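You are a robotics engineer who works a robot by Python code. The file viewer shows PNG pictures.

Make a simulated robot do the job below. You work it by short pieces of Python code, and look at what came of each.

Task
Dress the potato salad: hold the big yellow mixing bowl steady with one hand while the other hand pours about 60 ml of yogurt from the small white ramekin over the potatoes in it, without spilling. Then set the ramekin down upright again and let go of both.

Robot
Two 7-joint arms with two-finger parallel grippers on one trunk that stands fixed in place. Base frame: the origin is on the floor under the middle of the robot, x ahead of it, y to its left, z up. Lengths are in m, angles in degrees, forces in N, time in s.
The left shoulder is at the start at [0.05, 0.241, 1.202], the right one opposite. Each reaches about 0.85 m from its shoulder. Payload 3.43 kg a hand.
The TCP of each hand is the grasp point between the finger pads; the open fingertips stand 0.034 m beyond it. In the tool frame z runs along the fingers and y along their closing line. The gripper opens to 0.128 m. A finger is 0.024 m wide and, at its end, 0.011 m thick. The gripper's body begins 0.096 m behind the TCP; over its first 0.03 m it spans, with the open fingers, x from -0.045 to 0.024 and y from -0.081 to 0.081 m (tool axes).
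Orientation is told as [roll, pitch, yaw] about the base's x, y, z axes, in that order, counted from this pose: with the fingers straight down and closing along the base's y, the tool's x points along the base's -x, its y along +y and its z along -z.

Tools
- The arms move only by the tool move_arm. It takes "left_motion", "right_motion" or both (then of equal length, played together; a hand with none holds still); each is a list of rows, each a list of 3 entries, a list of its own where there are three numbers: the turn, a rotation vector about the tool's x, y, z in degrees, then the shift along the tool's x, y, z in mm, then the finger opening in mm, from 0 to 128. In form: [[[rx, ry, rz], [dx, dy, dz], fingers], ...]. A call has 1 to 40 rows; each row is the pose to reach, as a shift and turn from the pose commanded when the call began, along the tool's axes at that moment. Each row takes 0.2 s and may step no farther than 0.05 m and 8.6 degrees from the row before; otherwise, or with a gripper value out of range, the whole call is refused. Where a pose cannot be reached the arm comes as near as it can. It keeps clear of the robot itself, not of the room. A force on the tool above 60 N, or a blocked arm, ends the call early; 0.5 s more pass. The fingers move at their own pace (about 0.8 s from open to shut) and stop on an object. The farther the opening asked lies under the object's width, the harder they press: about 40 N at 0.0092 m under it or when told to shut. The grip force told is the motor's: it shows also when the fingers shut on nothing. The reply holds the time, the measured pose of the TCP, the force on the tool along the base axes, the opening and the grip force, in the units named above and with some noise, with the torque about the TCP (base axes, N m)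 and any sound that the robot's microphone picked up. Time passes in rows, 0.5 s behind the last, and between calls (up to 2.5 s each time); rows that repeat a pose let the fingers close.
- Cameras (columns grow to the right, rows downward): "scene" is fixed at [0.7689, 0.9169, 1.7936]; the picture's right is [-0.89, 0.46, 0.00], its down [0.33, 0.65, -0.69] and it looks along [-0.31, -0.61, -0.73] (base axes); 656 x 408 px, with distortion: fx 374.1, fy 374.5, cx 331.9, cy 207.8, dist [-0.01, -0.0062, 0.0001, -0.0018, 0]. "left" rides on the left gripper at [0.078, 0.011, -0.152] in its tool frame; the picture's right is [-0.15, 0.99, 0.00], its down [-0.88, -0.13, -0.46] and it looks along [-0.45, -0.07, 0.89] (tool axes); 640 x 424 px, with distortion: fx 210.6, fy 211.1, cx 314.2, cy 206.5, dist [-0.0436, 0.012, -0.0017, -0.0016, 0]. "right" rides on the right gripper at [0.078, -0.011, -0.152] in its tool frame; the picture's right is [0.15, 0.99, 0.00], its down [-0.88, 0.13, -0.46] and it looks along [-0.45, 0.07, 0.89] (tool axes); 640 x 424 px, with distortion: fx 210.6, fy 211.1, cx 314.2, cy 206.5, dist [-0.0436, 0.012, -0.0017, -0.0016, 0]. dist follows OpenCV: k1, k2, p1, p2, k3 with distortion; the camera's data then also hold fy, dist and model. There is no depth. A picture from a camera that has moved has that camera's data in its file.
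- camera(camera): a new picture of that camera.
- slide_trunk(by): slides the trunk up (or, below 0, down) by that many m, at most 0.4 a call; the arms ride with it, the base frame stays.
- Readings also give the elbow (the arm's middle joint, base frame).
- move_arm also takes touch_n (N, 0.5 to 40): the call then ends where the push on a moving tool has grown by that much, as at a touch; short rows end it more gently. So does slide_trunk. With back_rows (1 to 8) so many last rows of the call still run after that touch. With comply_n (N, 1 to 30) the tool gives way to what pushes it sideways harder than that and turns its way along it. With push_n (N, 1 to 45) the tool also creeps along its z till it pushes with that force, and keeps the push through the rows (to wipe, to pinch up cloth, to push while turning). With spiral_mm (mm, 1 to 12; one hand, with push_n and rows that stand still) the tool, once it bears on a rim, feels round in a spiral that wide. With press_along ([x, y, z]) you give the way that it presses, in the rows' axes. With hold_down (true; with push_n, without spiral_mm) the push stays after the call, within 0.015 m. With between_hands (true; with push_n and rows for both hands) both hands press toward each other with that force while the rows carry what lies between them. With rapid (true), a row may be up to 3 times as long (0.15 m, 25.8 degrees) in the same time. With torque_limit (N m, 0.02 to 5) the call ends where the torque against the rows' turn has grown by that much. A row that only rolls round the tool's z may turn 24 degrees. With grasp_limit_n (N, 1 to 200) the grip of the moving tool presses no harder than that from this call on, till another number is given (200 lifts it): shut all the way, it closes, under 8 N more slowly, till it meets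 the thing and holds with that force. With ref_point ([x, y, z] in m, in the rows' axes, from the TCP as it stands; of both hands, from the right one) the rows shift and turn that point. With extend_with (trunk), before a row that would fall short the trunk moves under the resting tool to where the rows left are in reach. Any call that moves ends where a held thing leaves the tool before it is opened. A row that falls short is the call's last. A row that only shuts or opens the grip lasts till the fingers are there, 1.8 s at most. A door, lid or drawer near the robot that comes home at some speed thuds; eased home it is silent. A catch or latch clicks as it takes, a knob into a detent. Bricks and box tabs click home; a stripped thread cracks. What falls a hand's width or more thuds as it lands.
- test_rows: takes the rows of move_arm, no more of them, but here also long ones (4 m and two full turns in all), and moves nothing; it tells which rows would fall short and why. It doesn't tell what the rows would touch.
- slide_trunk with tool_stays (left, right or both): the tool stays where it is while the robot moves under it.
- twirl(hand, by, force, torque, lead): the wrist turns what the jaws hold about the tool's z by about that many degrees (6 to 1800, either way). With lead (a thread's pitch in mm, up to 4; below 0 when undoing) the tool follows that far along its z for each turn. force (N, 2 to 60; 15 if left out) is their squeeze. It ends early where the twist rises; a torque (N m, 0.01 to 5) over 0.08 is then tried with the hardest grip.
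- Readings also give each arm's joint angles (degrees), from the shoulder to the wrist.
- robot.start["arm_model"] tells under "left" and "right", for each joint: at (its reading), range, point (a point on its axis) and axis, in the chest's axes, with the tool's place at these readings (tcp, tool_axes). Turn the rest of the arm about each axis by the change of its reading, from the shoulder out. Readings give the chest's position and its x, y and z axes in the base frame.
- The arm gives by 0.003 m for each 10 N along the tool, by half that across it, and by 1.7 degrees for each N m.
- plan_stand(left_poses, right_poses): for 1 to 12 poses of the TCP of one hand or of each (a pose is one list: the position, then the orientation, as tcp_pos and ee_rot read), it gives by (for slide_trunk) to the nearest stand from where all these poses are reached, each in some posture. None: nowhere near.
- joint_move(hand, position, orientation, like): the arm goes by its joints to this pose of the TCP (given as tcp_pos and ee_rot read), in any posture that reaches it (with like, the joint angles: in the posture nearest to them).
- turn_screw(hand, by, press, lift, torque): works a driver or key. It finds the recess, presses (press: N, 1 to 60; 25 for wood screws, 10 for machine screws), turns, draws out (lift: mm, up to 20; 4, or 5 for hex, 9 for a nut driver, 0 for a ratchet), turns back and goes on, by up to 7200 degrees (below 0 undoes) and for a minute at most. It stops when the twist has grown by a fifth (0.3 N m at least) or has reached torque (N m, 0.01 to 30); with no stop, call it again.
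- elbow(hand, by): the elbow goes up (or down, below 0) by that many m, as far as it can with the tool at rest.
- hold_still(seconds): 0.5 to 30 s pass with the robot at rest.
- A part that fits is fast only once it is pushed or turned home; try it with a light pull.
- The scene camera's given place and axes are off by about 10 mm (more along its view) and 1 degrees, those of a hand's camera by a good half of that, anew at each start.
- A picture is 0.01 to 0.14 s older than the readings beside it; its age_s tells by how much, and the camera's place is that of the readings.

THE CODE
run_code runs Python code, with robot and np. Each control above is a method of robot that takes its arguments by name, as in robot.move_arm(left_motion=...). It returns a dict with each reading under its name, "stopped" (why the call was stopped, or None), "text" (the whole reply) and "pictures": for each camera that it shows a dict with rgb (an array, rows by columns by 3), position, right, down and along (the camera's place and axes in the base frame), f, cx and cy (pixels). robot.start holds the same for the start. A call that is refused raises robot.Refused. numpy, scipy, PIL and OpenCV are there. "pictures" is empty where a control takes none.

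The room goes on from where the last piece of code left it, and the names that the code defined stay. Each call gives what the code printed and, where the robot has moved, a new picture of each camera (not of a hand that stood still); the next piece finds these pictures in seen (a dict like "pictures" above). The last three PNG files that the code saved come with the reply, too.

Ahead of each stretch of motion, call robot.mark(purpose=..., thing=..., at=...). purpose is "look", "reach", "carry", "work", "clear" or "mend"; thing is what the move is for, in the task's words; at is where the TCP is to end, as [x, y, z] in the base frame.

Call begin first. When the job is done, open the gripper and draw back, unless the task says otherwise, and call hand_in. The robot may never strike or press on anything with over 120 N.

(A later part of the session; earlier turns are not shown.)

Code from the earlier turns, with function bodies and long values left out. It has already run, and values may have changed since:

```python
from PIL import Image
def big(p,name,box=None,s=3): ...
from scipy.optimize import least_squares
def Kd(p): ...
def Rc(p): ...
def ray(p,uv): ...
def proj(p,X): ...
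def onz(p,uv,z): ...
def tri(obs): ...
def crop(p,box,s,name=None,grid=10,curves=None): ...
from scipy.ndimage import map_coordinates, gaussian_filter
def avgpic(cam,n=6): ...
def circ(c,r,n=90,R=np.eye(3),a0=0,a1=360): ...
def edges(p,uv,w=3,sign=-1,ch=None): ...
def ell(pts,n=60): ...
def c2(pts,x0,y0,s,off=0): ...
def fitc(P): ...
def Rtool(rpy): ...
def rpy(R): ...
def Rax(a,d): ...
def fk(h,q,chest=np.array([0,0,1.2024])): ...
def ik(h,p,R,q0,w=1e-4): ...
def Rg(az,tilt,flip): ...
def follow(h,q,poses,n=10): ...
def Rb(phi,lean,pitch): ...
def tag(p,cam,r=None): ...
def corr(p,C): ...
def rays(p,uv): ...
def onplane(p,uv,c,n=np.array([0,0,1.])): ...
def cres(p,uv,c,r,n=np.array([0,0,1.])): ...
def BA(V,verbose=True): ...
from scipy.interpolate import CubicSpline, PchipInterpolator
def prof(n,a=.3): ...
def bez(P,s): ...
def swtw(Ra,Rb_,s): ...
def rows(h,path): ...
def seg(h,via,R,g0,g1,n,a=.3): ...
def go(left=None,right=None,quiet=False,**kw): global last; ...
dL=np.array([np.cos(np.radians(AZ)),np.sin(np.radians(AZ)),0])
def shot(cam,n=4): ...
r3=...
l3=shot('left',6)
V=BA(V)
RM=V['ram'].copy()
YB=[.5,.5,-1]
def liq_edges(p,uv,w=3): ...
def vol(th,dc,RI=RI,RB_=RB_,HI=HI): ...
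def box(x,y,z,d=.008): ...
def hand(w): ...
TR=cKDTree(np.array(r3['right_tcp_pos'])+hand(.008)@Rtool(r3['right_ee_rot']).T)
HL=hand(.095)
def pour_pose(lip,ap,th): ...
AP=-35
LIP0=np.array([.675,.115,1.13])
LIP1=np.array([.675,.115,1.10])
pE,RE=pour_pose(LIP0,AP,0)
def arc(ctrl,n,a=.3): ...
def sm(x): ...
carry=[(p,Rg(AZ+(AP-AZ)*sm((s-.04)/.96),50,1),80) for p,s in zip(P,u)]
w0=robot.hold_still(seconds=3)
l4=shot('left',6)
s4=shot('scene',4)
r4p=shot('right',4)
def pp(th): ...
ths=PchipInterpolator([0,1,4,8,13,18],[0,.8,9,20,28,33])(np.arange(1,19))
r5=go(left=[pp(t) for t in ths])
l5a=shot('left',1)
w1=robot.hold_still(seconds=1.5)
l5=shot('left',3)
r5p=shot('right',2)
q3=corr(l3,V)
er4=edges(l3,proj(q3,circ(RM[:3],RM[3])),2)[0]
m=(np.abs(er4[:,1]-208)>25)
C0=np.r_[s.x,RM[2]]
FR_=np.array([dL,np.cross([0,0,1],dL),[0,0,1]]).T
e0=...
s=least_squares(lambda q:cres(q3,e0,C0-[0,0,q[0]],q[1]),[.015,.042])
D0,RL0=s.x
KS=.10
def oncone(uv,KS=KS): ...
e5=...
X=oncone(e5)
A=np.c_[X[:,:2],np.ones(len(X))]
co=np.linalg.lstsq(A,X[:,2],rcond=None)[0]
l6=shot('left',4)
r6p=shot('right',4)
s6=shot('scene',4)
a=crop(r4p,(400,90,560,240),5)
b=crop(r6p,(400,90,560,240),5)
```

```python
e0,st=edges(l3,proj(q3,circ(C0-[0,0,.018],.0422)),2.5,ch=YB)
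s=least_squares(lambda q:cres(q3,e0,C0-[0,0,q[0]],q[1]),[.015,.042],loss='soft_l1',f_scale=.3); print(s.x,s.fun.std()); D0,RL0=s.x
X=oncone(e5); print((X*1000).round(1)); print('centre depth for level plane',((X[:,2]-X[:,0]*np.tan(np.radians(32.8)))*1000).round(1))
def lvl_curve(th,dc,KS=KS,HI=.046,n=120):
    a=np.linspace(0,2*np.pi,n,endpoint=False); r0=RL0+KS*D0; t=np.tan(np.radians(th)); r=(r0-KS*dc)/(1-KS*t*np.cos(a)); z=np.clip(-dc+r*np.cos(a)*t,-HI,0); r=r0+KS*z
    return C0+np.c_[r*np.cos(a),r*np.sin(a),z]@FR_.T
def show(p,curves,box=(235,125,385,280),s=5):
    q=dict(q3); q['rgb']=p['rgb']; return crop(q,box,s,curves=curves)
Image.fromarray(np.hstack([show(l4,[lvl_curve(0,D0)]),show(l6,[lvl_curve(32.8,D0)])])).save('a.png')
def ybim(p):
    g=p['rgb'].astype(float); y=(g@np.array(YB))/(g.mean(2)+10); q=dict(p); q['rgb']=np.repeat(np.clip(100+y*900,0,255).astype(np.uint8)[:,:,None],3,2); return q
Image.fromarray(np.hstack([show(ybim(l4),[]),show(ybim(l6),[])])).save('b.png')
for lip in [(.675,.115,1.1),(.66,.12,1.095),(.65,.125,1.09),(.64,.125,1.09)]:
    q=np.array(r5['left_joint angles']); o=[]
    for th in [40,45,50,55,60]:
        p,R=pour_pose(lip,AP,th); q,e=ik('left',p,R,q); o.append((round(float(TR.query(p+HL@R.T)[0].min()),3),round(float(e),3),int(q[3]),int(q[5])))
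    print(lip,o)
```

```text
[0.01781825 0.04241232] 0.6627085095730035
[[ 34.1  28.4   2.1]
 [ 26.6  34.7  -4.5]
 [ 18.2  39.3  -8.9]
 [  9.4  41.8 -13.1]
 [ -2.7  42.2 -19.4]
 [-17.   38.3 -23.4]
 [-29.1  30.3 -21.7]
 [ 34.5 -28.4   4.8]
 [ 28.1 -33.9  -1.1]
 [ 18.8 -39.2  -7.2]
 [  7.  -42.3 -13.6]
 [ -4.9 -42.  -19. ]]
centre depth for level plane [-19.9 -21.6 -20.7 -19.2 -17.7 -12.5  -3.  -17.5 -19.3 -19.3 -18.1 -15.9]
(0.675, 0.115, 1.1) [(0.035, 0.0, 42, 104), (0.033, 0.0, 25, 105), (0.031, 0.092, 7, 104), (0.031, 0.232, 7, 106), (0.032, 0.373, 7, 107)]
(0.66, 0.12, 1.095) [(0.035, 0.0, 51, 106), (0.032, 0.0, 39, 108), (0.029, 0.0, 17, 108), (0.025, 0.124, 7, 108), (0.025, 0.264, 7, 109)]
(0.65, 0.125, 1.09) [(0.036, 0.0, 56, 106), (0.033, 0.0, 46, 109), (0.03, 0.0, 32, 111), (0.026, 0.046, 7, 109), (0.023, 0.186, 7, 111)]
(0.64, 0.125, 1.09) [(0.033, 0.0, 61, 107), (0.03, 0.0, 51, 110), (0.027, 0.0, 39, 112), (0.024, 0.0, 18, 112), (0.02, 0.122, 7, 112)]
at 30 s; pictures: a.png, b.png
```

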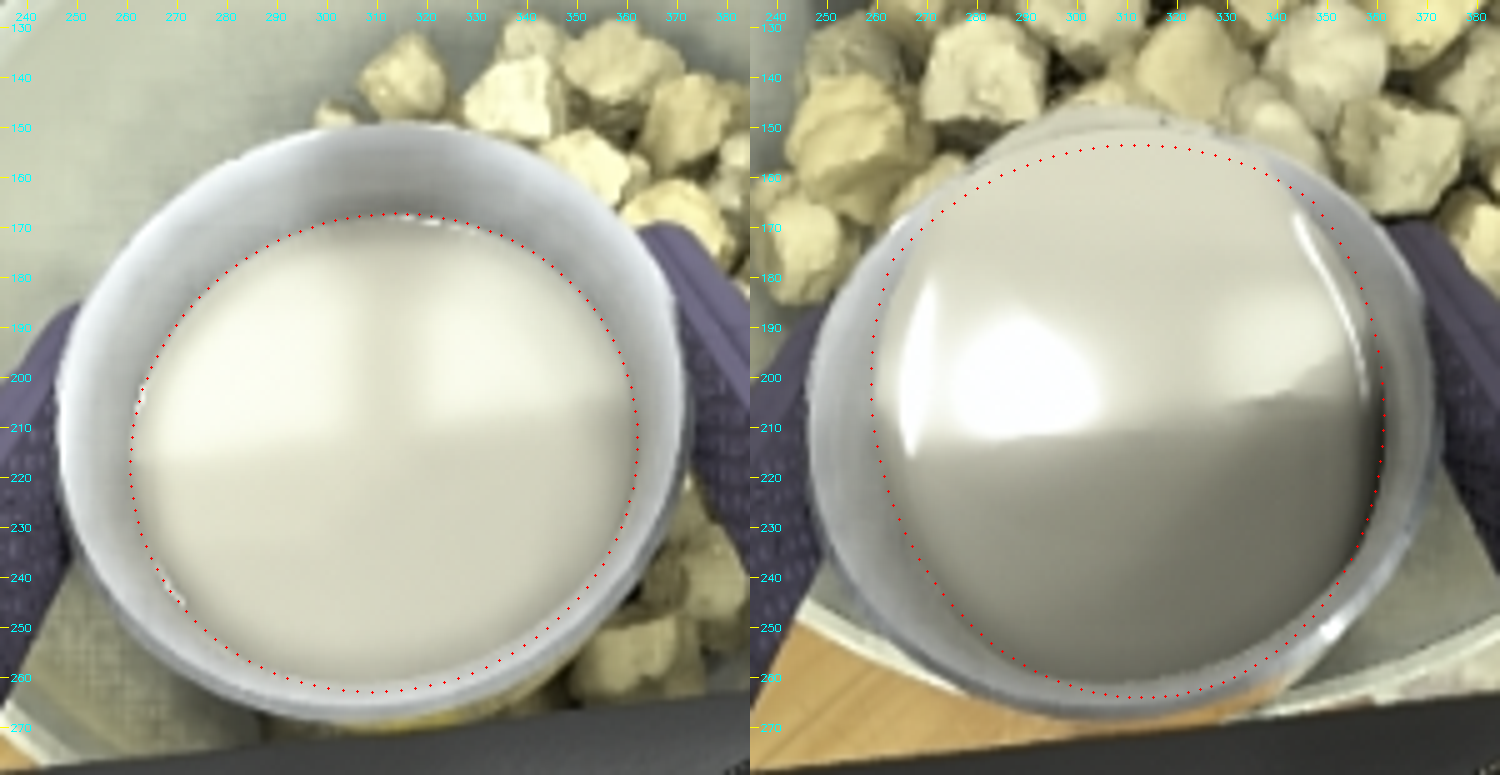

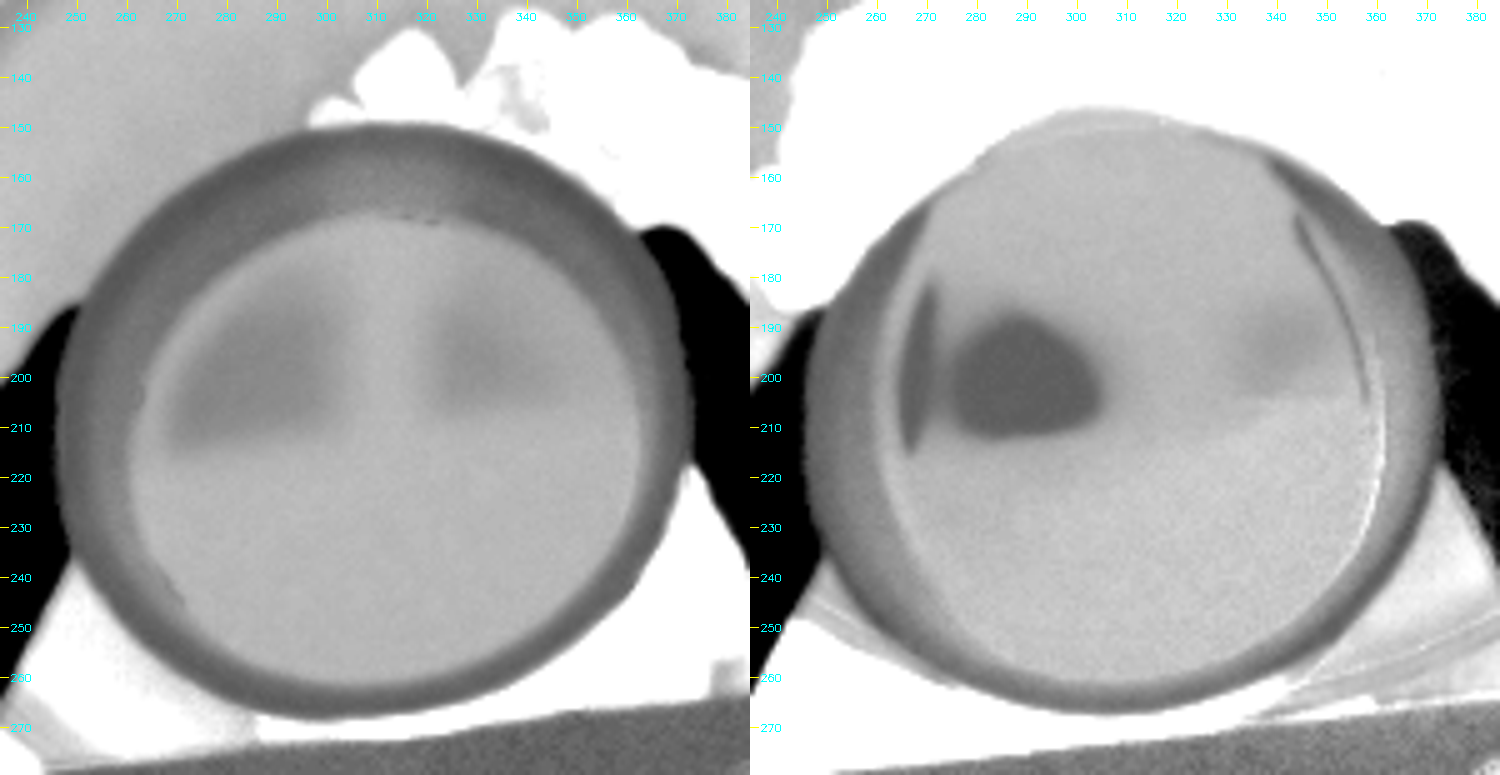

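```python
def chroma(p):
    g=p['rgb'].astype(float); return gaussian_filter((g@np.array(YB))/(g.mean(2)+10),.6)
def side_edges(p,th,dc):
    y=chroma(p); cur=lvl_curve(th,dc,n=180); loc=(cur-C0)@FR_; uv=proj(q3,cur); a=np.arange(180)*2.; a[a>180]-=360
    T=np.roll(uv,-1,0)-np.roll(uv,1,0); N=np.c_[T[:,1],-T[:,0]]; N/=np.linalg.norm(N,axis=1)[:,None]; N*=np.sign(((uv-uv.mean(0))*N).sum(1))[:,None]
    ok=(loc[:,2]<-.003)&(loc[:,2]>-.028)&(a<105)&(a>-80); s=np.arange(-3,3.01,.1); out=[]
    for u,n in zip(uv[ok],N[ok]):
        q=u+s[:,None]*n; v=map_coordinates(y,[q[:,1],q[:,0]],order=1); d=-np.gradient(gaussian_filter(v,3)); out.append(q[d.argmax()])
    return np.array(out)
def level(p,th,dc,KS=KS):
    for i in range(3):
        X=oncone(side_edges(p,th,dc),KS); d=-(X[:,2]-X[:,0]*np.tan(np.radians(th))); L,Rr=np.median(d[X[:,1]>0]),np.median(d[X[:,1]<0]); dc=(L+Rr)/2
    return dc,L,Rr
def volm(th,dc,HI=.046): r0=RL0+KS*D0; return vol(th,dc,r0,r0-KS*HI,HI)
d00=level(l4,0,D0); print('start',np.round(d00,4),'at 33',np.round(level(l5a,32.8,.019),4),np.round(level(l6,32.8,.019),4)); VS=volm(0,d00[0]); print(VS)
LIP2=np.array([.655,.122,1.095])
robot.mark(purpose='work',thing='pour yogurt from the small white ramekin over the potatoes',at=pour_pose(LIP2,AP,43)[0].round(3).tolist())
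r7=go(left=[(*pour_pose(LIP1+(LIP2-LIP1)*s,AP,33+10*s),80) for s in prof(9,.3)])
log=[]; dc=.024
for i in range(4):
    p=robot.camera(camera='left')['pictures']['left']; th=50-last['left_ee_rot'][1]; dc,L,Rr=level(p,th,dc); 
    if i==0: pr7=robot.camera(camera='right')['pictures']['right']; ps7=robot.camera(camera='scene')['pictures']['scene']
    log.append(p); out=VS-volm(th,dc)
    if i==3 or out>58: print(round(th,1),np.round([dc,L,Rr],4),round(out,1)); break
    w=robot.hold_still(seconds=1); print(w['clock'],round(th,1),np.round([dc,L,Rr],4),round(out,1),w['left_mean force'])
Image.fromarray(np.hstack([show(log[0],[]),show(log[-1],[lvl_curve(th,dc)])])).save('a.png')
Image.fromarray(np.hstack([crop(pr7,(400,90,560,240),5),crop(ps7,(160,110,300,260),5)])).save('b.png')
```

```text
start [0.0176 0.0175 0.0177] at 33 [0.0177 0.0179 0.0176] [0.0182 0.018  0.0184]
150.3204952658026
clock: 32.7
left_tcp_pos: [0.6225, 0.1472, 1.1186]
left_ee_rot: [0.0, 7.2, 145.0]
left_wrist_force: [-0.2, -0.3, -3.5]
left_torque: [-0.02, -0.02, 0.02]
left_gripper_width: 0.0941
left_finger_force: 27.0
left_joint angles: [93.5, 12.8, -59.5, 48.1, -109.1, 108.0, -3.0]
left_elbow: [0.3536, 0.296, 1.2304]
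right_tcp_pos: [0.6438, -0.0317, 1.0716]
right_ee_rot: [17.7, -33.5, -25.4]
right_wrist_force: [1.2, 0.0, 1.2]
right_torque: [-0.25, 0.18, -0.19]
right_gripper_width: 0.0082
right_finger_force: 29.3
right_joint angles: [109.1, 13.5, -107.7, 79.3, -103.8, 63.2, -87.7]
right_elbow: [0.3427, -0.2973, 1.2978]
left joints allow a turn about the tool's z of: [170.0, -180.0]
trunk travel left (down, up): [-0.373, 0.028]
chest position: [-0.0005, 0.0006, 1.2028]
chest axes: [[1.0, 0.0, -0.0003], [0.0, 1.0, -0.0003], [0.0003, 0.0003, 1.0]]
34.2 42.8 [0.0283 0.0275 0.0291] 45.8 [0.14, -0.01, -2.46]
35.5 42.8 [0.03   0.0292 0.0308] 52.3 [-0.11, 0.15, -2.62]
36.7 42.8 [0.0304 0.0303 0.0304] 53.7 [-0.33, -0.18, -2.42]
42.8 [0.0306 0.03   0.0311] 54.5
at 37 s; pictures: scene, left, a.png, b.png
```

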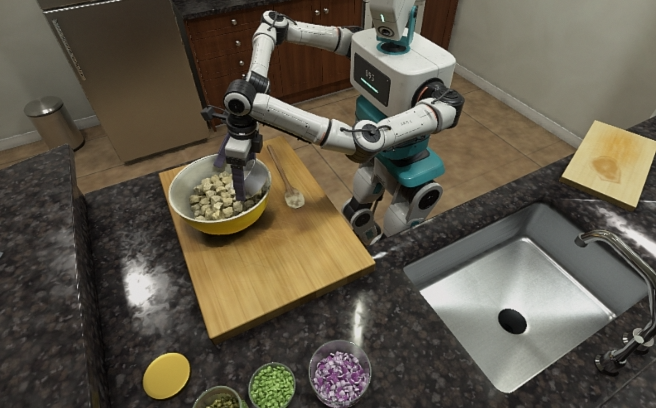

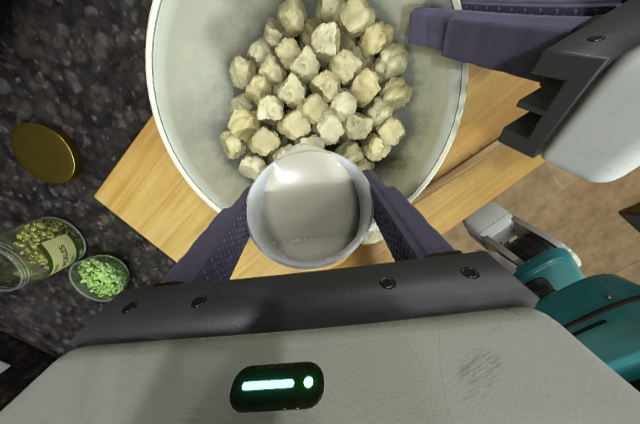

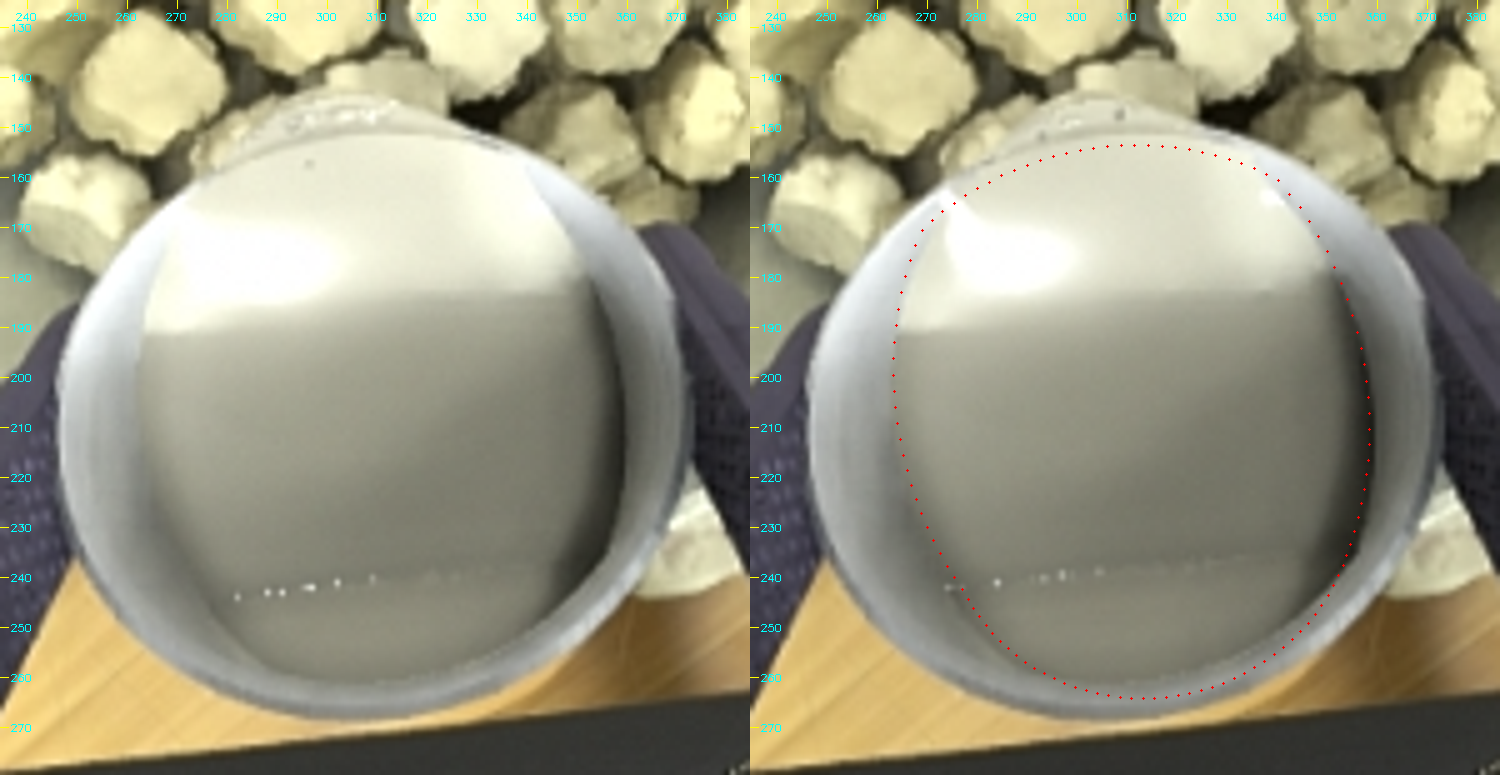

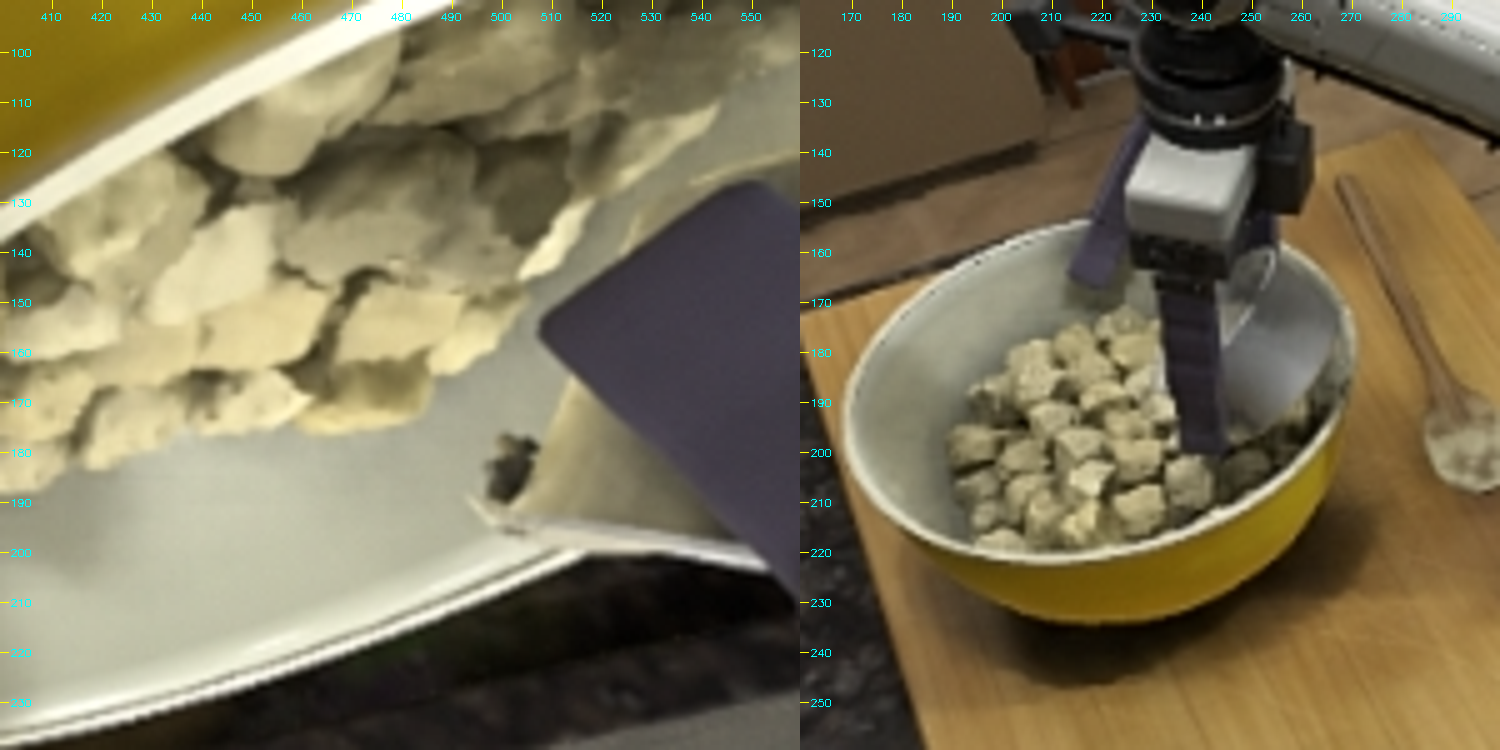

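```python
l8=shot('left',3); d8=level(l8,42.8,.0306); print(np.round(d8,4))
for uv,d in [(c2([(237,597),(310,588),(372,579)],235,125,5),.0283),(c2([(997,582),(1062,575),(1100,571)],235,125,5,750),.0306)]:
    o,v=rays(q3,uv); o=FR_.T@(o-C0); v=v@FR_; t_=np.tan(np.radians(42.8)); tt=(-d+o[0]*t_-o[2])/(v[:,2]-v[:,0]*t_); print((o+v*tt[:,None]).round(4))
for ks in [.06,.1,.14]:
    a=level(l4,0,D0,ks)[0]; b=level(l8,42.8,.0306,ks)[0]; c_=level(l5a,32.8,.018,ks)[0]; r0=RL0+ks*D0
    print(ks,round(a,4),round(c_,4),round(b,4),[(H,round(vol(0,a,r0,r0-ks*H,H)-vol(42.8,b,r0,r0-ks*H,H),1)) for H in [.042,.044,.046,.048]])
```

```text
[0.031  0.0307 0.0314]
[[-0.0182  0.0315 -0.0451]
 [-0.0181  0.0177 -0.045 ]
 [-0.0178  0.0061 -0.0448]]
[[-0.0156  0.0295 -0.045 ]
 [-0.0157  0.0172 -0.0451]
 [-0.0157  0.0101 -0.0452]]
0.06 0.0176 0.017 0.0306 [(0.042, np.float64(51.0)), (0.044, np.float64(54.1)), (0.046, np.float64(56.9)), (0.048, np.float64(59.3))]
0.1 0.0176 0.0178 0.031 [(0.042, np.float64(50.7)), (0.044, np.float64(53.7)), (0.046, np.float64(56.3)), (0.048, np.float64(58.6))]
0.14 0.0176 0.0189 0.0315 [(0.042, np.float64(50.4)), (0.044, np.float64(53.3)), (0.046, np.float64(55.8)), (0.048, np.float64(57.9))]
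at 40 s; pictures: none, as the robot has not moved
```

```python
LIP3=np.array([.66,.122,1.14])
path=[(*pour_pose(LIP2,AP,t),80) for t in [43.3,43.7,44.0,44.2,44.3,44.35,44.4,44.4]]
path+=[(*pour_pose(LIP2+(LIP3-LIP2)*sm((s-.1)/.9),AP,44.4*(1-s)),80) for s in prof(13,.3)]
robot.mark(purpose='work',thing='finish the pour and right the small white ramekin over the bowl',at=path[-1][0].round(3).tolist())
r9=go(left=path)
w2=robot.hold_still(seconds=3); print(w2['left_mean force'],w2['right_mean force'])
l9=shot('left',6); r9p=shot('right',3)
d9=level(l9,0,.027); print(np.round(d9,4),VS-volm(0,d9[0]))
Image.fromarray(np.hstack([show(l9,[lvl_curve(0,d9[0])]),show(ybim(l9),[])])).save('a.png')
crop(r9p,(320,40,640,320),3,'b.png',grid=20)
```

```text
clock: 44.7
left_tcp_pos: [0.6228, 0.1512, 1.1307]
left_ee_rot: [0.1, 50.0, 145.1]
left_wrist_force: [0.5, 0.1, -2.6]
left_torque: [-0.01, -0.01, 0.01]
left_gripper_width: 0.094
left_finger_force: 27.6
left_joint angles: [68.9, 39.9, -44.8, 97.7, -113.9, 72.9, 10.8]
left_elbow: [0.2847, 0.4288, 1.1283]
right_tcp_pos: [0.6438, -0.0317, 1.0716]
right_ee_rot: [17.7, -33.5, -25.3]
right_wrist_force: [1.3, 0.6, 2.1]
right_torque: [-0.25, 0.23, -0.22]
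right_gripper_width: 0.0082
right_finger_force: 29.4
right_joint angles: [109.1, 13.6, -107.6, 79.3, -103.8, 63.2, -87.8]
right_elbow: [0.3427, -0.2973, 1.2978]
left joints allow a turn about the tool's z of: [190.0, -200.0]
trunk travel left (down, up): [-0.373, 0.028]
chest position: [-0.0005, 0.0005, 1.2028]
chest axes: [[1.0, 0.0, -0.0003], [0.0, 1.0, -0.0002], [0.0003, 0.0002, 1.0]]
[0.06, -0.06, -2.54] [1.87, 0.64, 1.85]
[0.023  0.0237 0.0223] 30.36943198152231
at 49 s; pictures: scene, left, a.png, b.png
```

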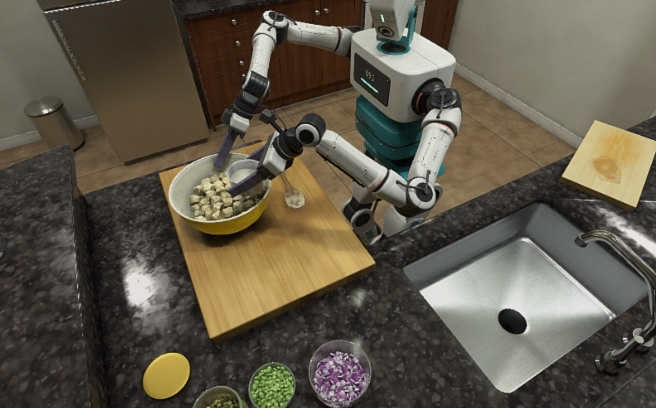

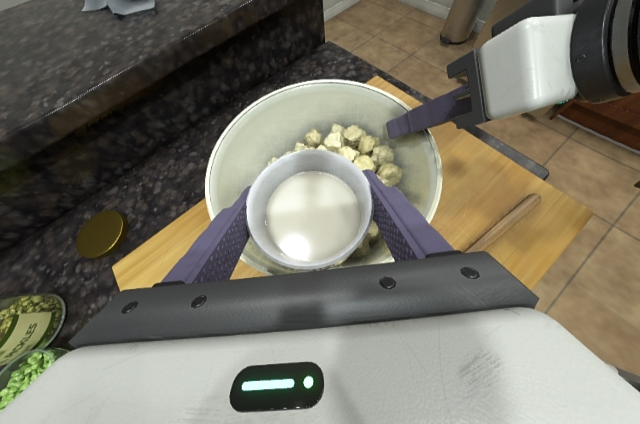

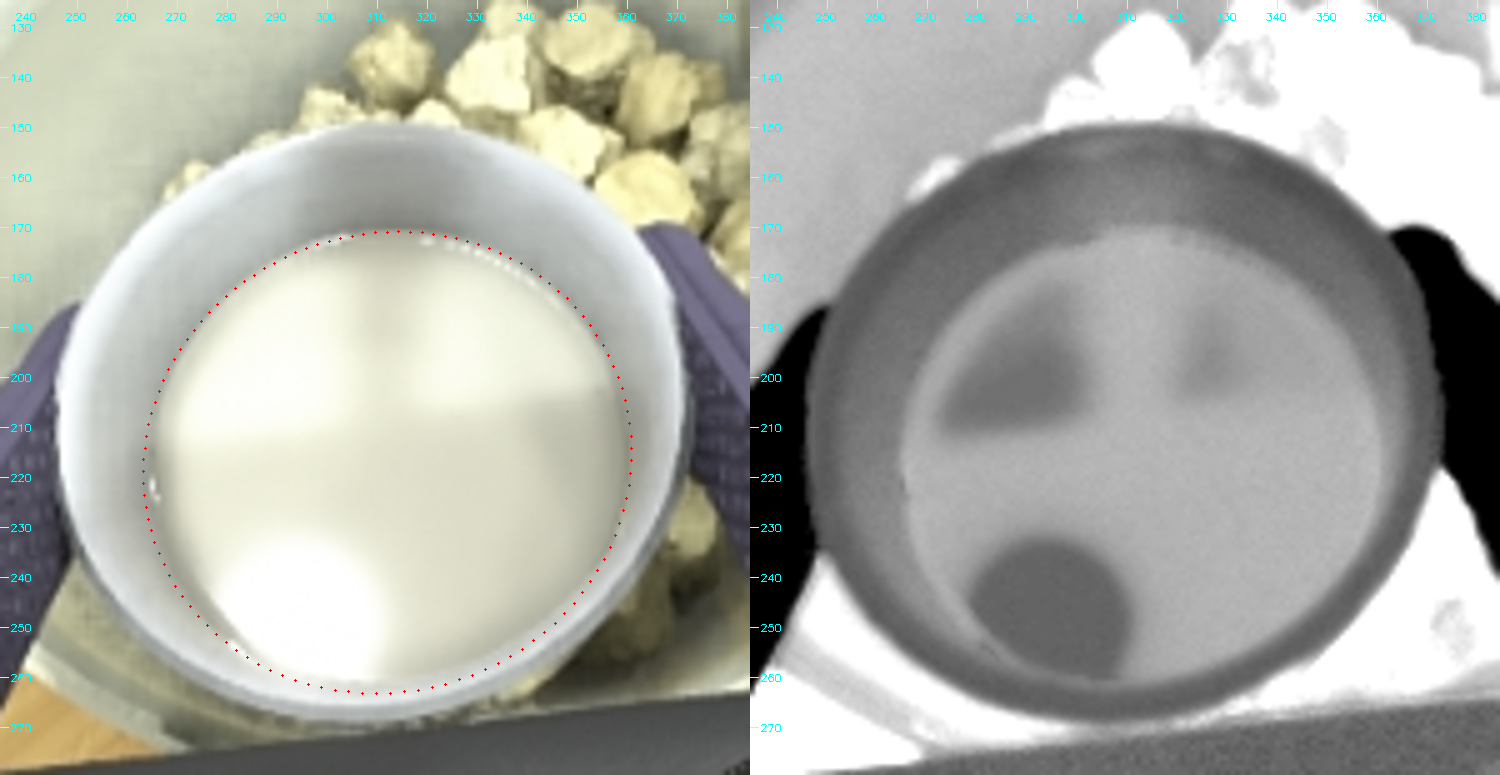

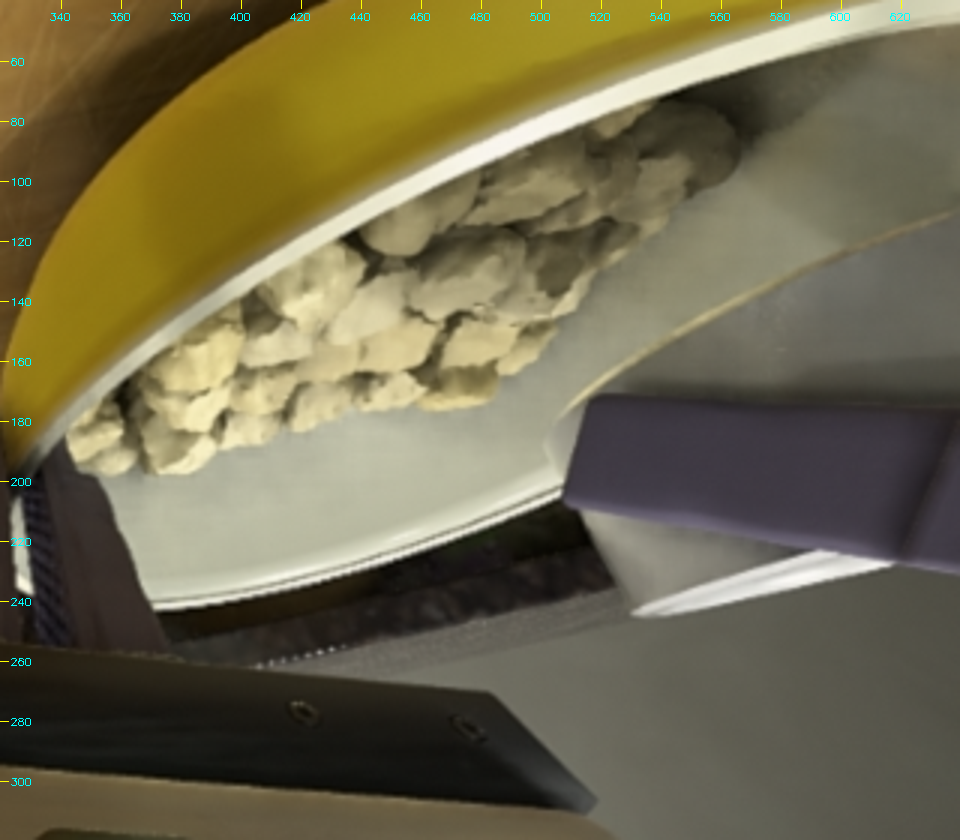

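```python
l10=shot('left',8); s10=shot('scene',6)
cen=proj(q3,C0-[0,0,.02])[0]
def radial(p,th,dc,w=4):
    y=chroma(p); cur=lvl_curve(th,dc,n=72); uv=proj(q3,cur); N=uv-cen; N/=np.linalg.norm(N,axis=1)[:,None]; s=np.arange(-w,w+.01,.05); out=[]
    for u,n in zip(uv,N):
        t=np.array([n[1],-n[0]]); v=np.mean([map_coordinates(y,(u+k*t+s[:,None]*n).T[::-1],order=3) for k in (-1,0,1)],0); d=-np.gradient(gaussian_filter(v,6)); out.append(u+n*s[d.argmax()])
    return np.array(out)
Xs={k:oncone(radial(p,th,dc,3)) for k,p,th,dc in [('l3',l3,0,.018),('l4',l4,0,.018),('l9',l9,5,.027),('l10',l10,5,.027),('l6',l6,30,.018),('l8',l8,42,.031)]}
print(list(Xs))
for i in range(-26,29,2): print(i*5,[ (round(X[i,0]*1000),round(float(X[i,2]*1000),1)) for X in Xs.values()])
Image.fromarray(np.hstack([show(ybim(l4),[]),show(ybim(l10),[])])).save('a.png')
Image.fromarray(np.hstack([crop(s4,(210,145,280,205),11),crop(s10,(210,145,280,205),11)])).save('b.png')
Image.fromarray(np.hstack([show(l8,[]),show(ybim(l8),[])])).save('c.png')
```

```text
code16:12: RuntimeWarning: invalid value encountered in sqrt
  t=(-b+np.sqrt(b*b-4*a*c))/(2*a); return o+v*t[:,None]
['l3', 'l4', 'l9', 'l10', 'l6', 'l8']
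-130 [(-25, -25.3), (-25, -25.3), (-26, -32.3), (-24, -39.8), (-21, -52.2), (-18, -76.2)]
-120 [(-23, -12.2), (-23, -13.3), (-23, -20.2), (-25, -15.9), (-23, -22.5), (-23, -35.5)]
-110 [(-20, -3.4), (-16, -15.1), (-17, -20.8), (-20, -11.9), (-15, -22.7), (-18, -31.5)]
-100 [(-11, -8.2), (-8, -15.8), (-9, -22.9), (-9, -23.8), (-8, -19.9), (-9, -31.6)]
-90 [(-2, -12.4), (0, -16.9), (-1, -25.3), (-1, -24.2), (0, -17.2), (-2, -26.8)]
-80 [(6, -15.3), (7, -17.6), (6, -24.1), (6, -24.2), (8, -14.2), (6, -22.2)]
-70 [(14, -16.0), (15, -18.3), (13, -23.5), (13, -23.2), (14, -7.3), (14, -17.2)]
-60 [(21, -17.1), (21, -18.1), (20, -23.7), (20, -23.0), (22, -5.2), (22, -12.2)]
-50 [(27, -16.7), (27, -17.9), (26, -23.1), (26, -23.1), (28, -2.2), (28, -6.4)]
-40 [(32, -17.1), (32, -17.5), (32, -22.5), (32, -22.5), (34, 0.8), (34, -1.4)]
-30 [(37, -17.0), (37, -17.2), (36, -21.8), (36, -22.0), (38, 2.0), (38, 2.4)]
-20 [(40, -17.0), (40, -20.6), (39, -21.2), (39, -21.3), (42, 0.1), (42, 3.1)]
-10 [(42, -17.6), (42, -19.9), (41, -21.1), (41, -21.1), (43, -1.4), (43, -3.6)]
0 [(42, -17.9), (42, -17.2), (42, -20.8), (42, -21.5), (44, -2.4), (44, -3.6)]
10 [(42, -18.9), (42, -16.9), (41, -24.0), (41, -24.2), (44, 0.4), (43, -3.6)]
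20 [(40, -17.8), (40, -17.4), (39, -21.7), (39, -22.0), (42, 2.1), (41, -1.5)]
30 [(37, -17.4), (37, -17.5), (36, -22.1), (36, -22.2), (38, 1.9), (38, 2.1)]
40 [(32, -16.5), (32, -17.3), (32, -22.1), (32, -22.5), (34, 0.7), (34, -1.9)]
50 [(27, -16.7), (27, -16.8), (27, -23.1), (27, -23.3), (28, -3.3), (28, -6.5)]
60 [(21, -16.9), (21, -17.7), (20, -23.4), (20, -23.3), (22, -6.1), (22, -11.6)]
70 [(14, -16.5), (15, -18.6), (14, -23.9), (14, -25.3), (15, -9.3), (14, -16.5)]
80 [(7, -16.7), (8, -18.8), (7, -25.2), (7, -24.8), (7, -13.9), (6, -22.4)]
90 [(0, -17.0), (0, -17.1), (0, -27.5), (0, -27.5), (0, -17.5), (-2, -27.2)]
100 [(-8, -16.7), (-8, -17.5), (-7, -27.5), (-8, -26.3), (-8, -21.3), (-9, -31.8)]
110 [(-15, -17.2), (-15, -17.2), (-15, -26.2), (-15, -26.0), (-14, -25.9), (-16, -37.9)]
120 [(-21, -17.3), (-19, -22.3), (-21, -27.3), (-22, -26.2), (-20, -31.2), (-24, -35.3)]
130 [(-31, -7.5), (-31, -7.5), (-29, -22.6), (-29, -23.2), (-29, -24.7), (-30, -30.7)]
140 [(-33, -15.1), (-34, -14.0), (-38, -5.5), (-38, -5.5), (-37, -12.9), (-37, -20.3)]
at 54 s; pictures: a.png, b.png, c.png
```

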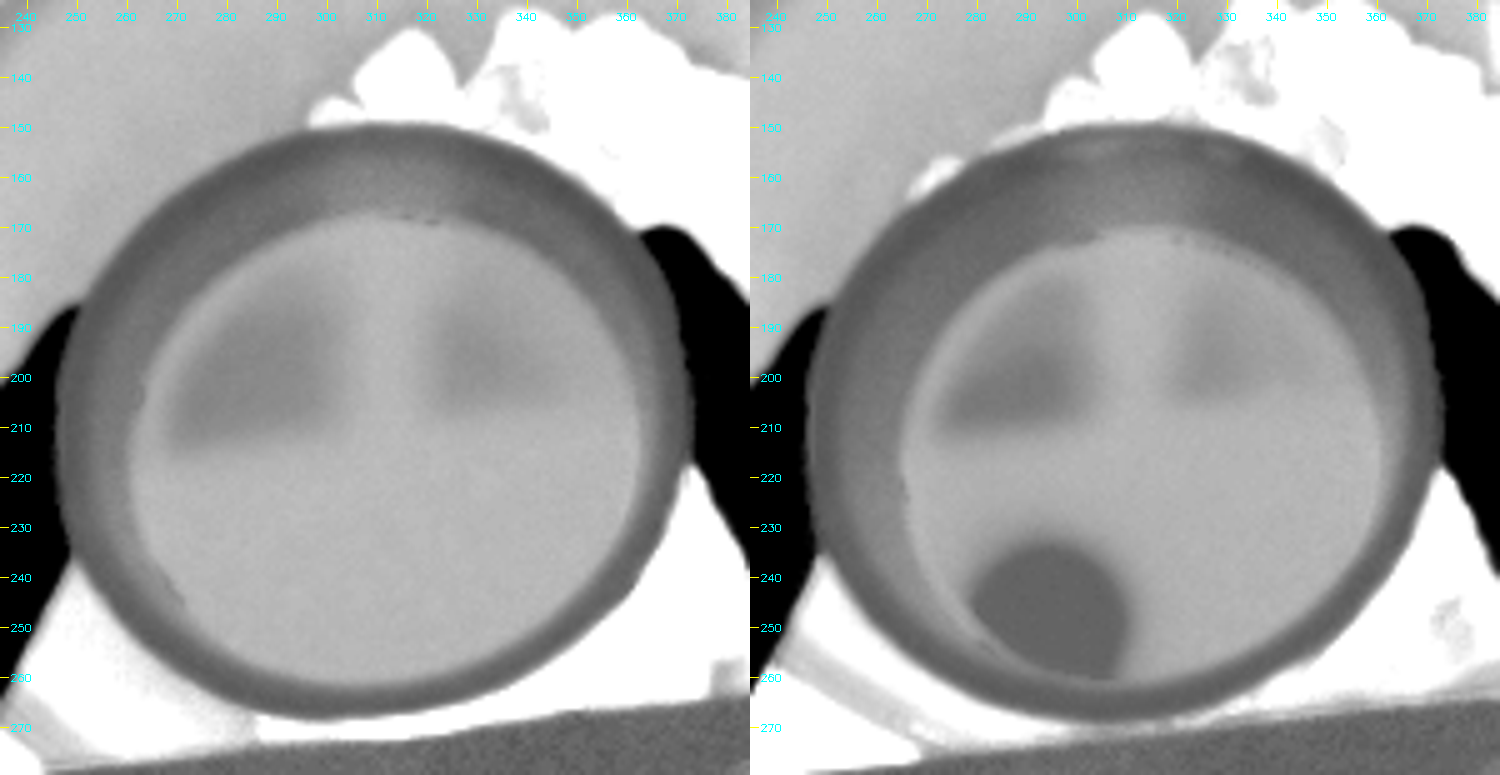

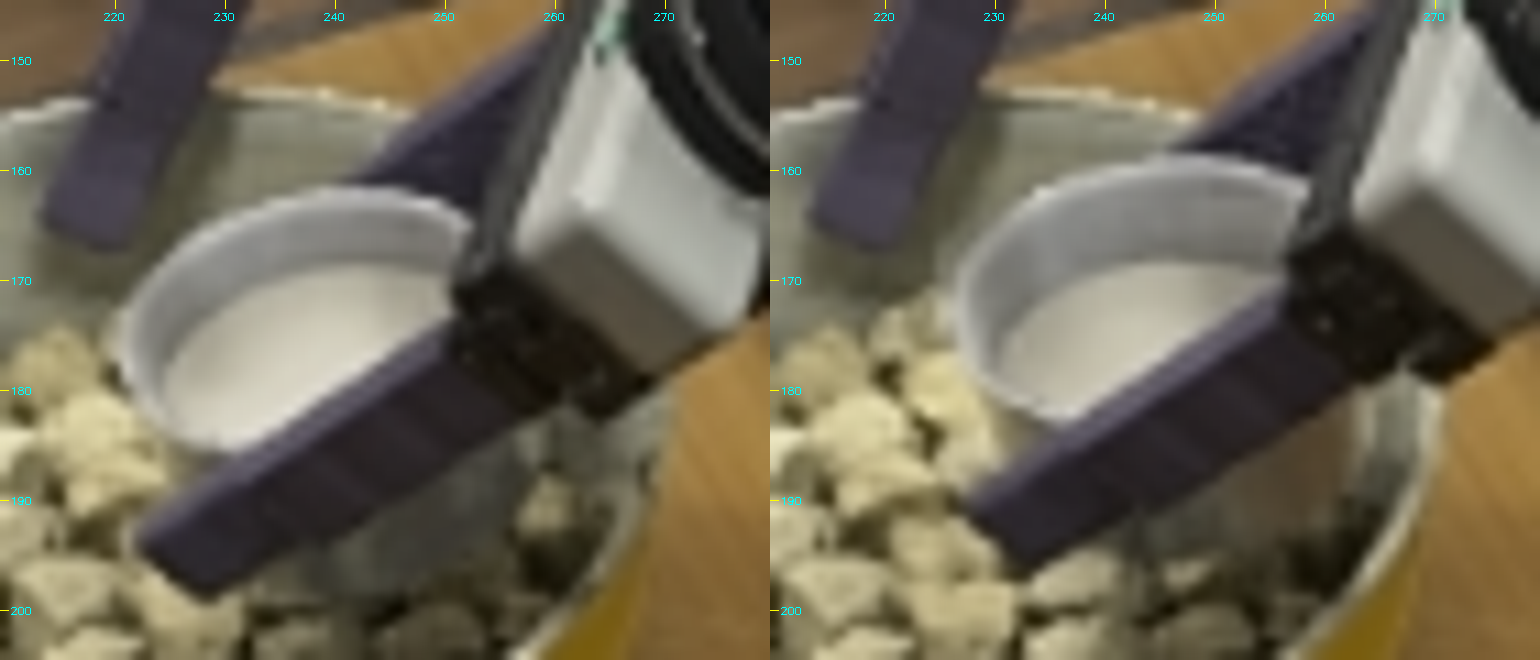

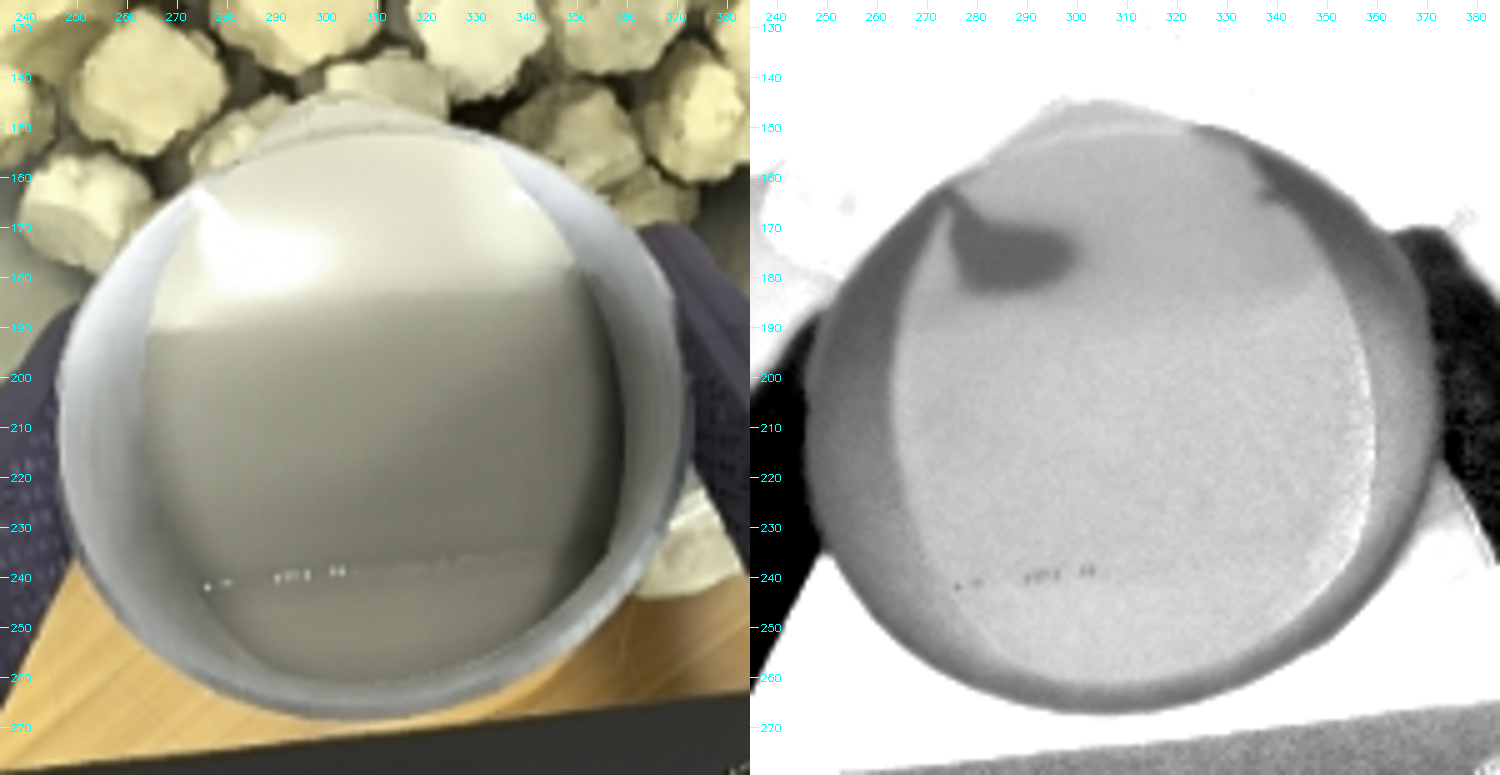

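```python
import warnings; warnings.filterwarnings('ignore')
def plane(p,th,dc,ks=.09):
    for it in range(2):
        X=oncone(radial(p,th,dc,2.5),ks); a=np.arange(72)*5.; a[a>180]-=360
        m=(np.abs(a)<=95)&(np.abs(a)>=(45 if th>15 else 0))&np.isfinite(X[:,2]); X=X[m]
        s=least_squares(lambda q:X[:,2]+q[1]-X[:,0]*np.tan(np.radians(q[0])),[th,dc],loss='soft_l1',f_scale=.0003,x_scale=[1,.001]); th,dc=s.x
    return th,dc
fl8=c2([(208,586),(280,577),(335,572),(420,562)],235,125,5)
for ks in [.07,.09,.11]:
    r0=RL0+ks*D0; F={k:plane(p,th,dc,ks) for k,p,th,dc in [('l3',l3,0,.018),('l4',l4,0,.018),('l6',l6,28,.018),('a',log[0],36,.024),('b',log[1],36,.025),('d',log[3],36,.026),('l8',l8,36,.026),('l9',l9,6,.026),('l10',l10,6,.026)]}
    o,v=rays(q3,fl8); o=FR_.T@(o-C0); v=v@FR_; t_=np.tan(np.radians(F['l8'][0])); tt=(-F['l8'][1]+o[0]*t_-o[2])/(v[:,2]-v[:,0]*t_); H=-(o+v*tt[:,None])[:,2].mean()
    vv=lambda th,dc:vol(th,dc,r0,r0-ks*H,H); v0=vv(0,.0173)
    print(ks,'H',round(H,4),{k:(round(float(a),1),round(float(b)*1000,1),round(float(v0-vv(a,b)),1)) for k,(a,b) in F.items()})
    a,b=F['l8']; head=r0*np.sin(np.radians(a))-b*np.cos(np.radians(a))
    print('   head',round(head,4),[(42.8+d,round(float(v0-vv(a+d*.9,(r0*np.sin(np.radians(a+d*.9))-head)/np.cos(np.radians(a+d*.9)))),1)) for d in [0,1.4,3,4,5,6,7]])
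LIP4=np.array([.652,.124,1.093])
def pq(th): return (*pour_pose(LIP3+(LIP4-LIP3)*sm((th-4)/40),AP,th),80)
print(robot.test_rows(left_motion=rows('left',[pq(t) for t in np.arange(5,51,5)]))['text'])
```

```text
0.07 H 0.0403 {'l3': (-2.0, 16.0, -7.2), 'l4': (0.1, 17.4, 0.6), 'l6': (29.0, 17.3, -1.0), 'a': (38.2, 25.7, 35.5), 'b': (37.6, 26.8, 40.5), 'd': (37.8, 27.4, 42.7), 'l8': (37.3, 27.5, 43.6), 'l9': (6.4, 26.2, 49.6), 'l10': (6.0, 26.0, 48.5)}
   head 0.0046 [(42.8, 43.6), (44.199999999999996, 48.0), (45.8, 52.8), (46.8, 55.6), (47.8, 58.3), (48.8, 60.9), (49.8, 63.4)]
0.09 H 0.0393 {'l3': (-2.0, 16.1, -6.9), 'l4': (0.1, 17.4, 0.6), 'l6': (27.9, 17.4, -1.6), 'a': (36.4, 25.1, 32.5), 'b': (35.6, 26.0, 37.1), 'd': (36.2, 26.7, 39.5), 'l8': (35.9, 27.0, 40.8), 'l9': (5.8, 25.7, 46.6), 'l10': (5.3, 25.5, 45.4)}
   head 0.0039 [(42.8, 40.8), (44.199999999999996, 45.2), (45.8, 49.9), (46.8, 52.7), (47.8, 55.3), (48.8, 57.9), (49.8, 60.4)]
0.11 H 0.0385 {'l3': (-1.9, 16.1, -6.6), 'l4': (0.1, 17.4, 0.8), 'l6': (27.1, 17.4, -2.1), 'a': (34.9, 24.6, 30.0), 'b': (34.0, 25.5, 34.4), 'd': (34.7, 26.2, 36.9), 'l8': (34.6, 26.5, 38.4), 'l9': (5.3, 25.3, 44.2), 'l10': (5.0, 25.1, 43.5)}
   head 0.0034 [(42.8, 38.4), (44.199999999999996, 42.8), (45.8, 47.4), (46.8, 50.2), (47.8, 52.8), (48.8, 55.4), (49.8, 57.8)]
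every row is in reach
at 56 s; pictures: scene
```

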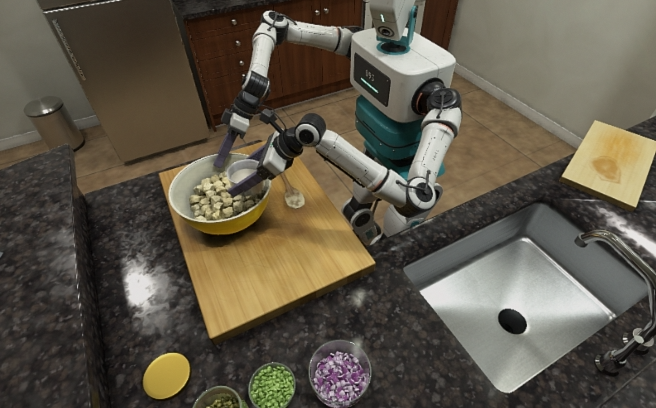

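```python
RT3=Rtool(r3['left_ee_rot']); T3=np.array(r3['left_tcp_pos'])
def scene_level(p,r):
    q=corr(p,V); Rw=Rtool(r['left_ee_rot'])@RT3.T; c=np.array(r['left_tcp_pos'])+Rw@(C0-T3); F=Rw@FR_; g=p['rgb'].astype(float).mean(2); out=[]
    for a in [-110,-100,-90,-80,-70,-60]:
        zs=np.arange(.012,-.04,-.0002); prof_=0
        for da in [-4,0,4]:
            u=F@np.array([np.cos(np.radians(a+da)),np.sin(np.radians(a+da)),0]); X=c+np.outer(.044+.09*zs,u)+np.outer(zs,F[:,2]); prof_=prof_+map_coordinates(g,proj(q,X).T[::-1],order=3)
        d=np.gradient(gaussian_filter(prof_,5)); top=zs[zs>-.006][d[zs>-.006].argmax()]; liq=zs[zs<-.01][d[zs<-.01].argmax()]; out.append((top,liq))
    return np.array(out)*1000
A4=scene_level(s4,w0); A10=scene_level(s10,w2); print(A4.T.round(1)); print(A10.T.round(1)); print((A10-A4).T.round(1))
```

```text
[[  5.    4.8   4.6   4.4   4.4   4. ]
 [-26.4 -19.8 -19.  -19.  -19.  -19.2]]
[[  3.8   3.4   3.2   2.8   2.    2.6]
 [-28.4 -30.  -29.2 -29.2 -28.  -27. ]]
[[ -1.2  -1.4  -1.4  -1.6  -2.4  -1.4]
 [ -2.  -10.2 -10.2 -10.2  -9.   -7.8]]
at 56 s; pictures: none, as the robot has not moved
```

```python
ks=.075; r0=RL0+ks*D0; vv=lambda th,dc:vol(th,dc,r0,r0-ks*.040,.040); v0=vv(0,.0173)
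TH=48.7
ths=PchipInterpolator([0,1,4,8,12,16],[0,1.2,14,35,45,TH])(np.arange(1,17))
robot.mark(purpose='work',thing='pour the rest of the 60 ml of yogurt over the potatoes',at=pq(TH)[0].round(3).tolist())
r11=go(left=[pq(t) for t in ths],quiet=True); print(r11['stopped'],r11['left_ee_rot'],r11['left_tcp_pos'],r11['right_tcp_pos'],r11['clock'])
log2=[]
for i in range(5):
    p=robot.camera(camera='left')['pictures']['left']; log2.append(p)
    try: a,b=plane(p,42,.032,ks); out=v0-vv(a,b); print(round(a,1),round(b,4),round(out,1))
    except Exception as e: print(e); out=0
    if out>=58.5 or i==4: break
    w=robot.hold_still(seconds=.6); print(w['clock'],w['left_mean force'])
robot.mark(purpose='work',thing='right the small white ramekin over the bowl',at=pq(0)[0].round(3).tolist())
r12=go(left=[pq(TH*(1-s)) for s in prof(14,.3)])
w3=robot.hold_still(seconds=2); print(w3['left_mean force'])
l12=shot('left',5); s12=shot('scene',4)
a,b=plane(l12,7,.028,ks); print('upright',a,b,v0-vv(a,b)); print((scene_level(s12,w3)-A4).T.round(1))
Image.fromarray(np.hstack([show(log2[-1],[]),show(l12,[])])).save('a.png')
```

```text
None [-0.1, 1.5, 144.9] [0.6231, 0.1468, 1.1214] [0.6438, -0.0317, 1.0716] 59.9
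43.0 0.0323 53.9
62.5 [-0.33, 0.25, -2.42]
43.4 0.0343 59.9
clock: 65.9
left_tcp_pos: [0.6218, 0.1511, 1.1306]
left_ee_rot: [0.1, 50.0, 145.1]
left_wrist_force: [-0.4, -0.1, -2.1]
left_torque: [0.0, -0.04, -0.01]
left_gripper_width: 0.094
left_finger_force: 27.6
left_joint angles: [71.8, 41.9, -49.5, 97.7, -111.9, 70.1, 12.3]
left_elbow: [0.283, 0.4384, 1.1409]
right_tcp_pos: [0.6438, -0.0318, 1.0716]
right_ee_rot: [17.7, -33.5, -25.3]
right_wrist_force: [3.1, -0.6, 1.4]
right_torque: [-0.23, 0.28, -0.25]
right_gripper_width: 0.0082
right_finger_force: 29.7
right_joint angles: [109.1, 13.6, -107.6, 79.3, -103.7, 63.2, -87.9]
right_elbow: [0.343, -0.293, 1.2962]
left joints allow a turn about the tool's z of: [190.0, -200.0]
trunk travel left (down, up): [-0.373, 0.028]
chest position: [-0.0005, 0.0005, 1.2019]
chest axes: [[1.0, 0.0, -0.0003], [0.0, 1.0, -0.0003], [0.0003, 0.0003, 1.0]]
[-0.08, -0.19, -2.35]
upright 5.04766116195391 0.027878731847591143 58.71045249377859
[[ -2.   -2.6  -2.   -2.   -2.6  -1.6]
 [ -0.2 -12.8 -13.4 -12.4 -11.2 -10.6]]
at 69 s; pictures: scene, a.png
```

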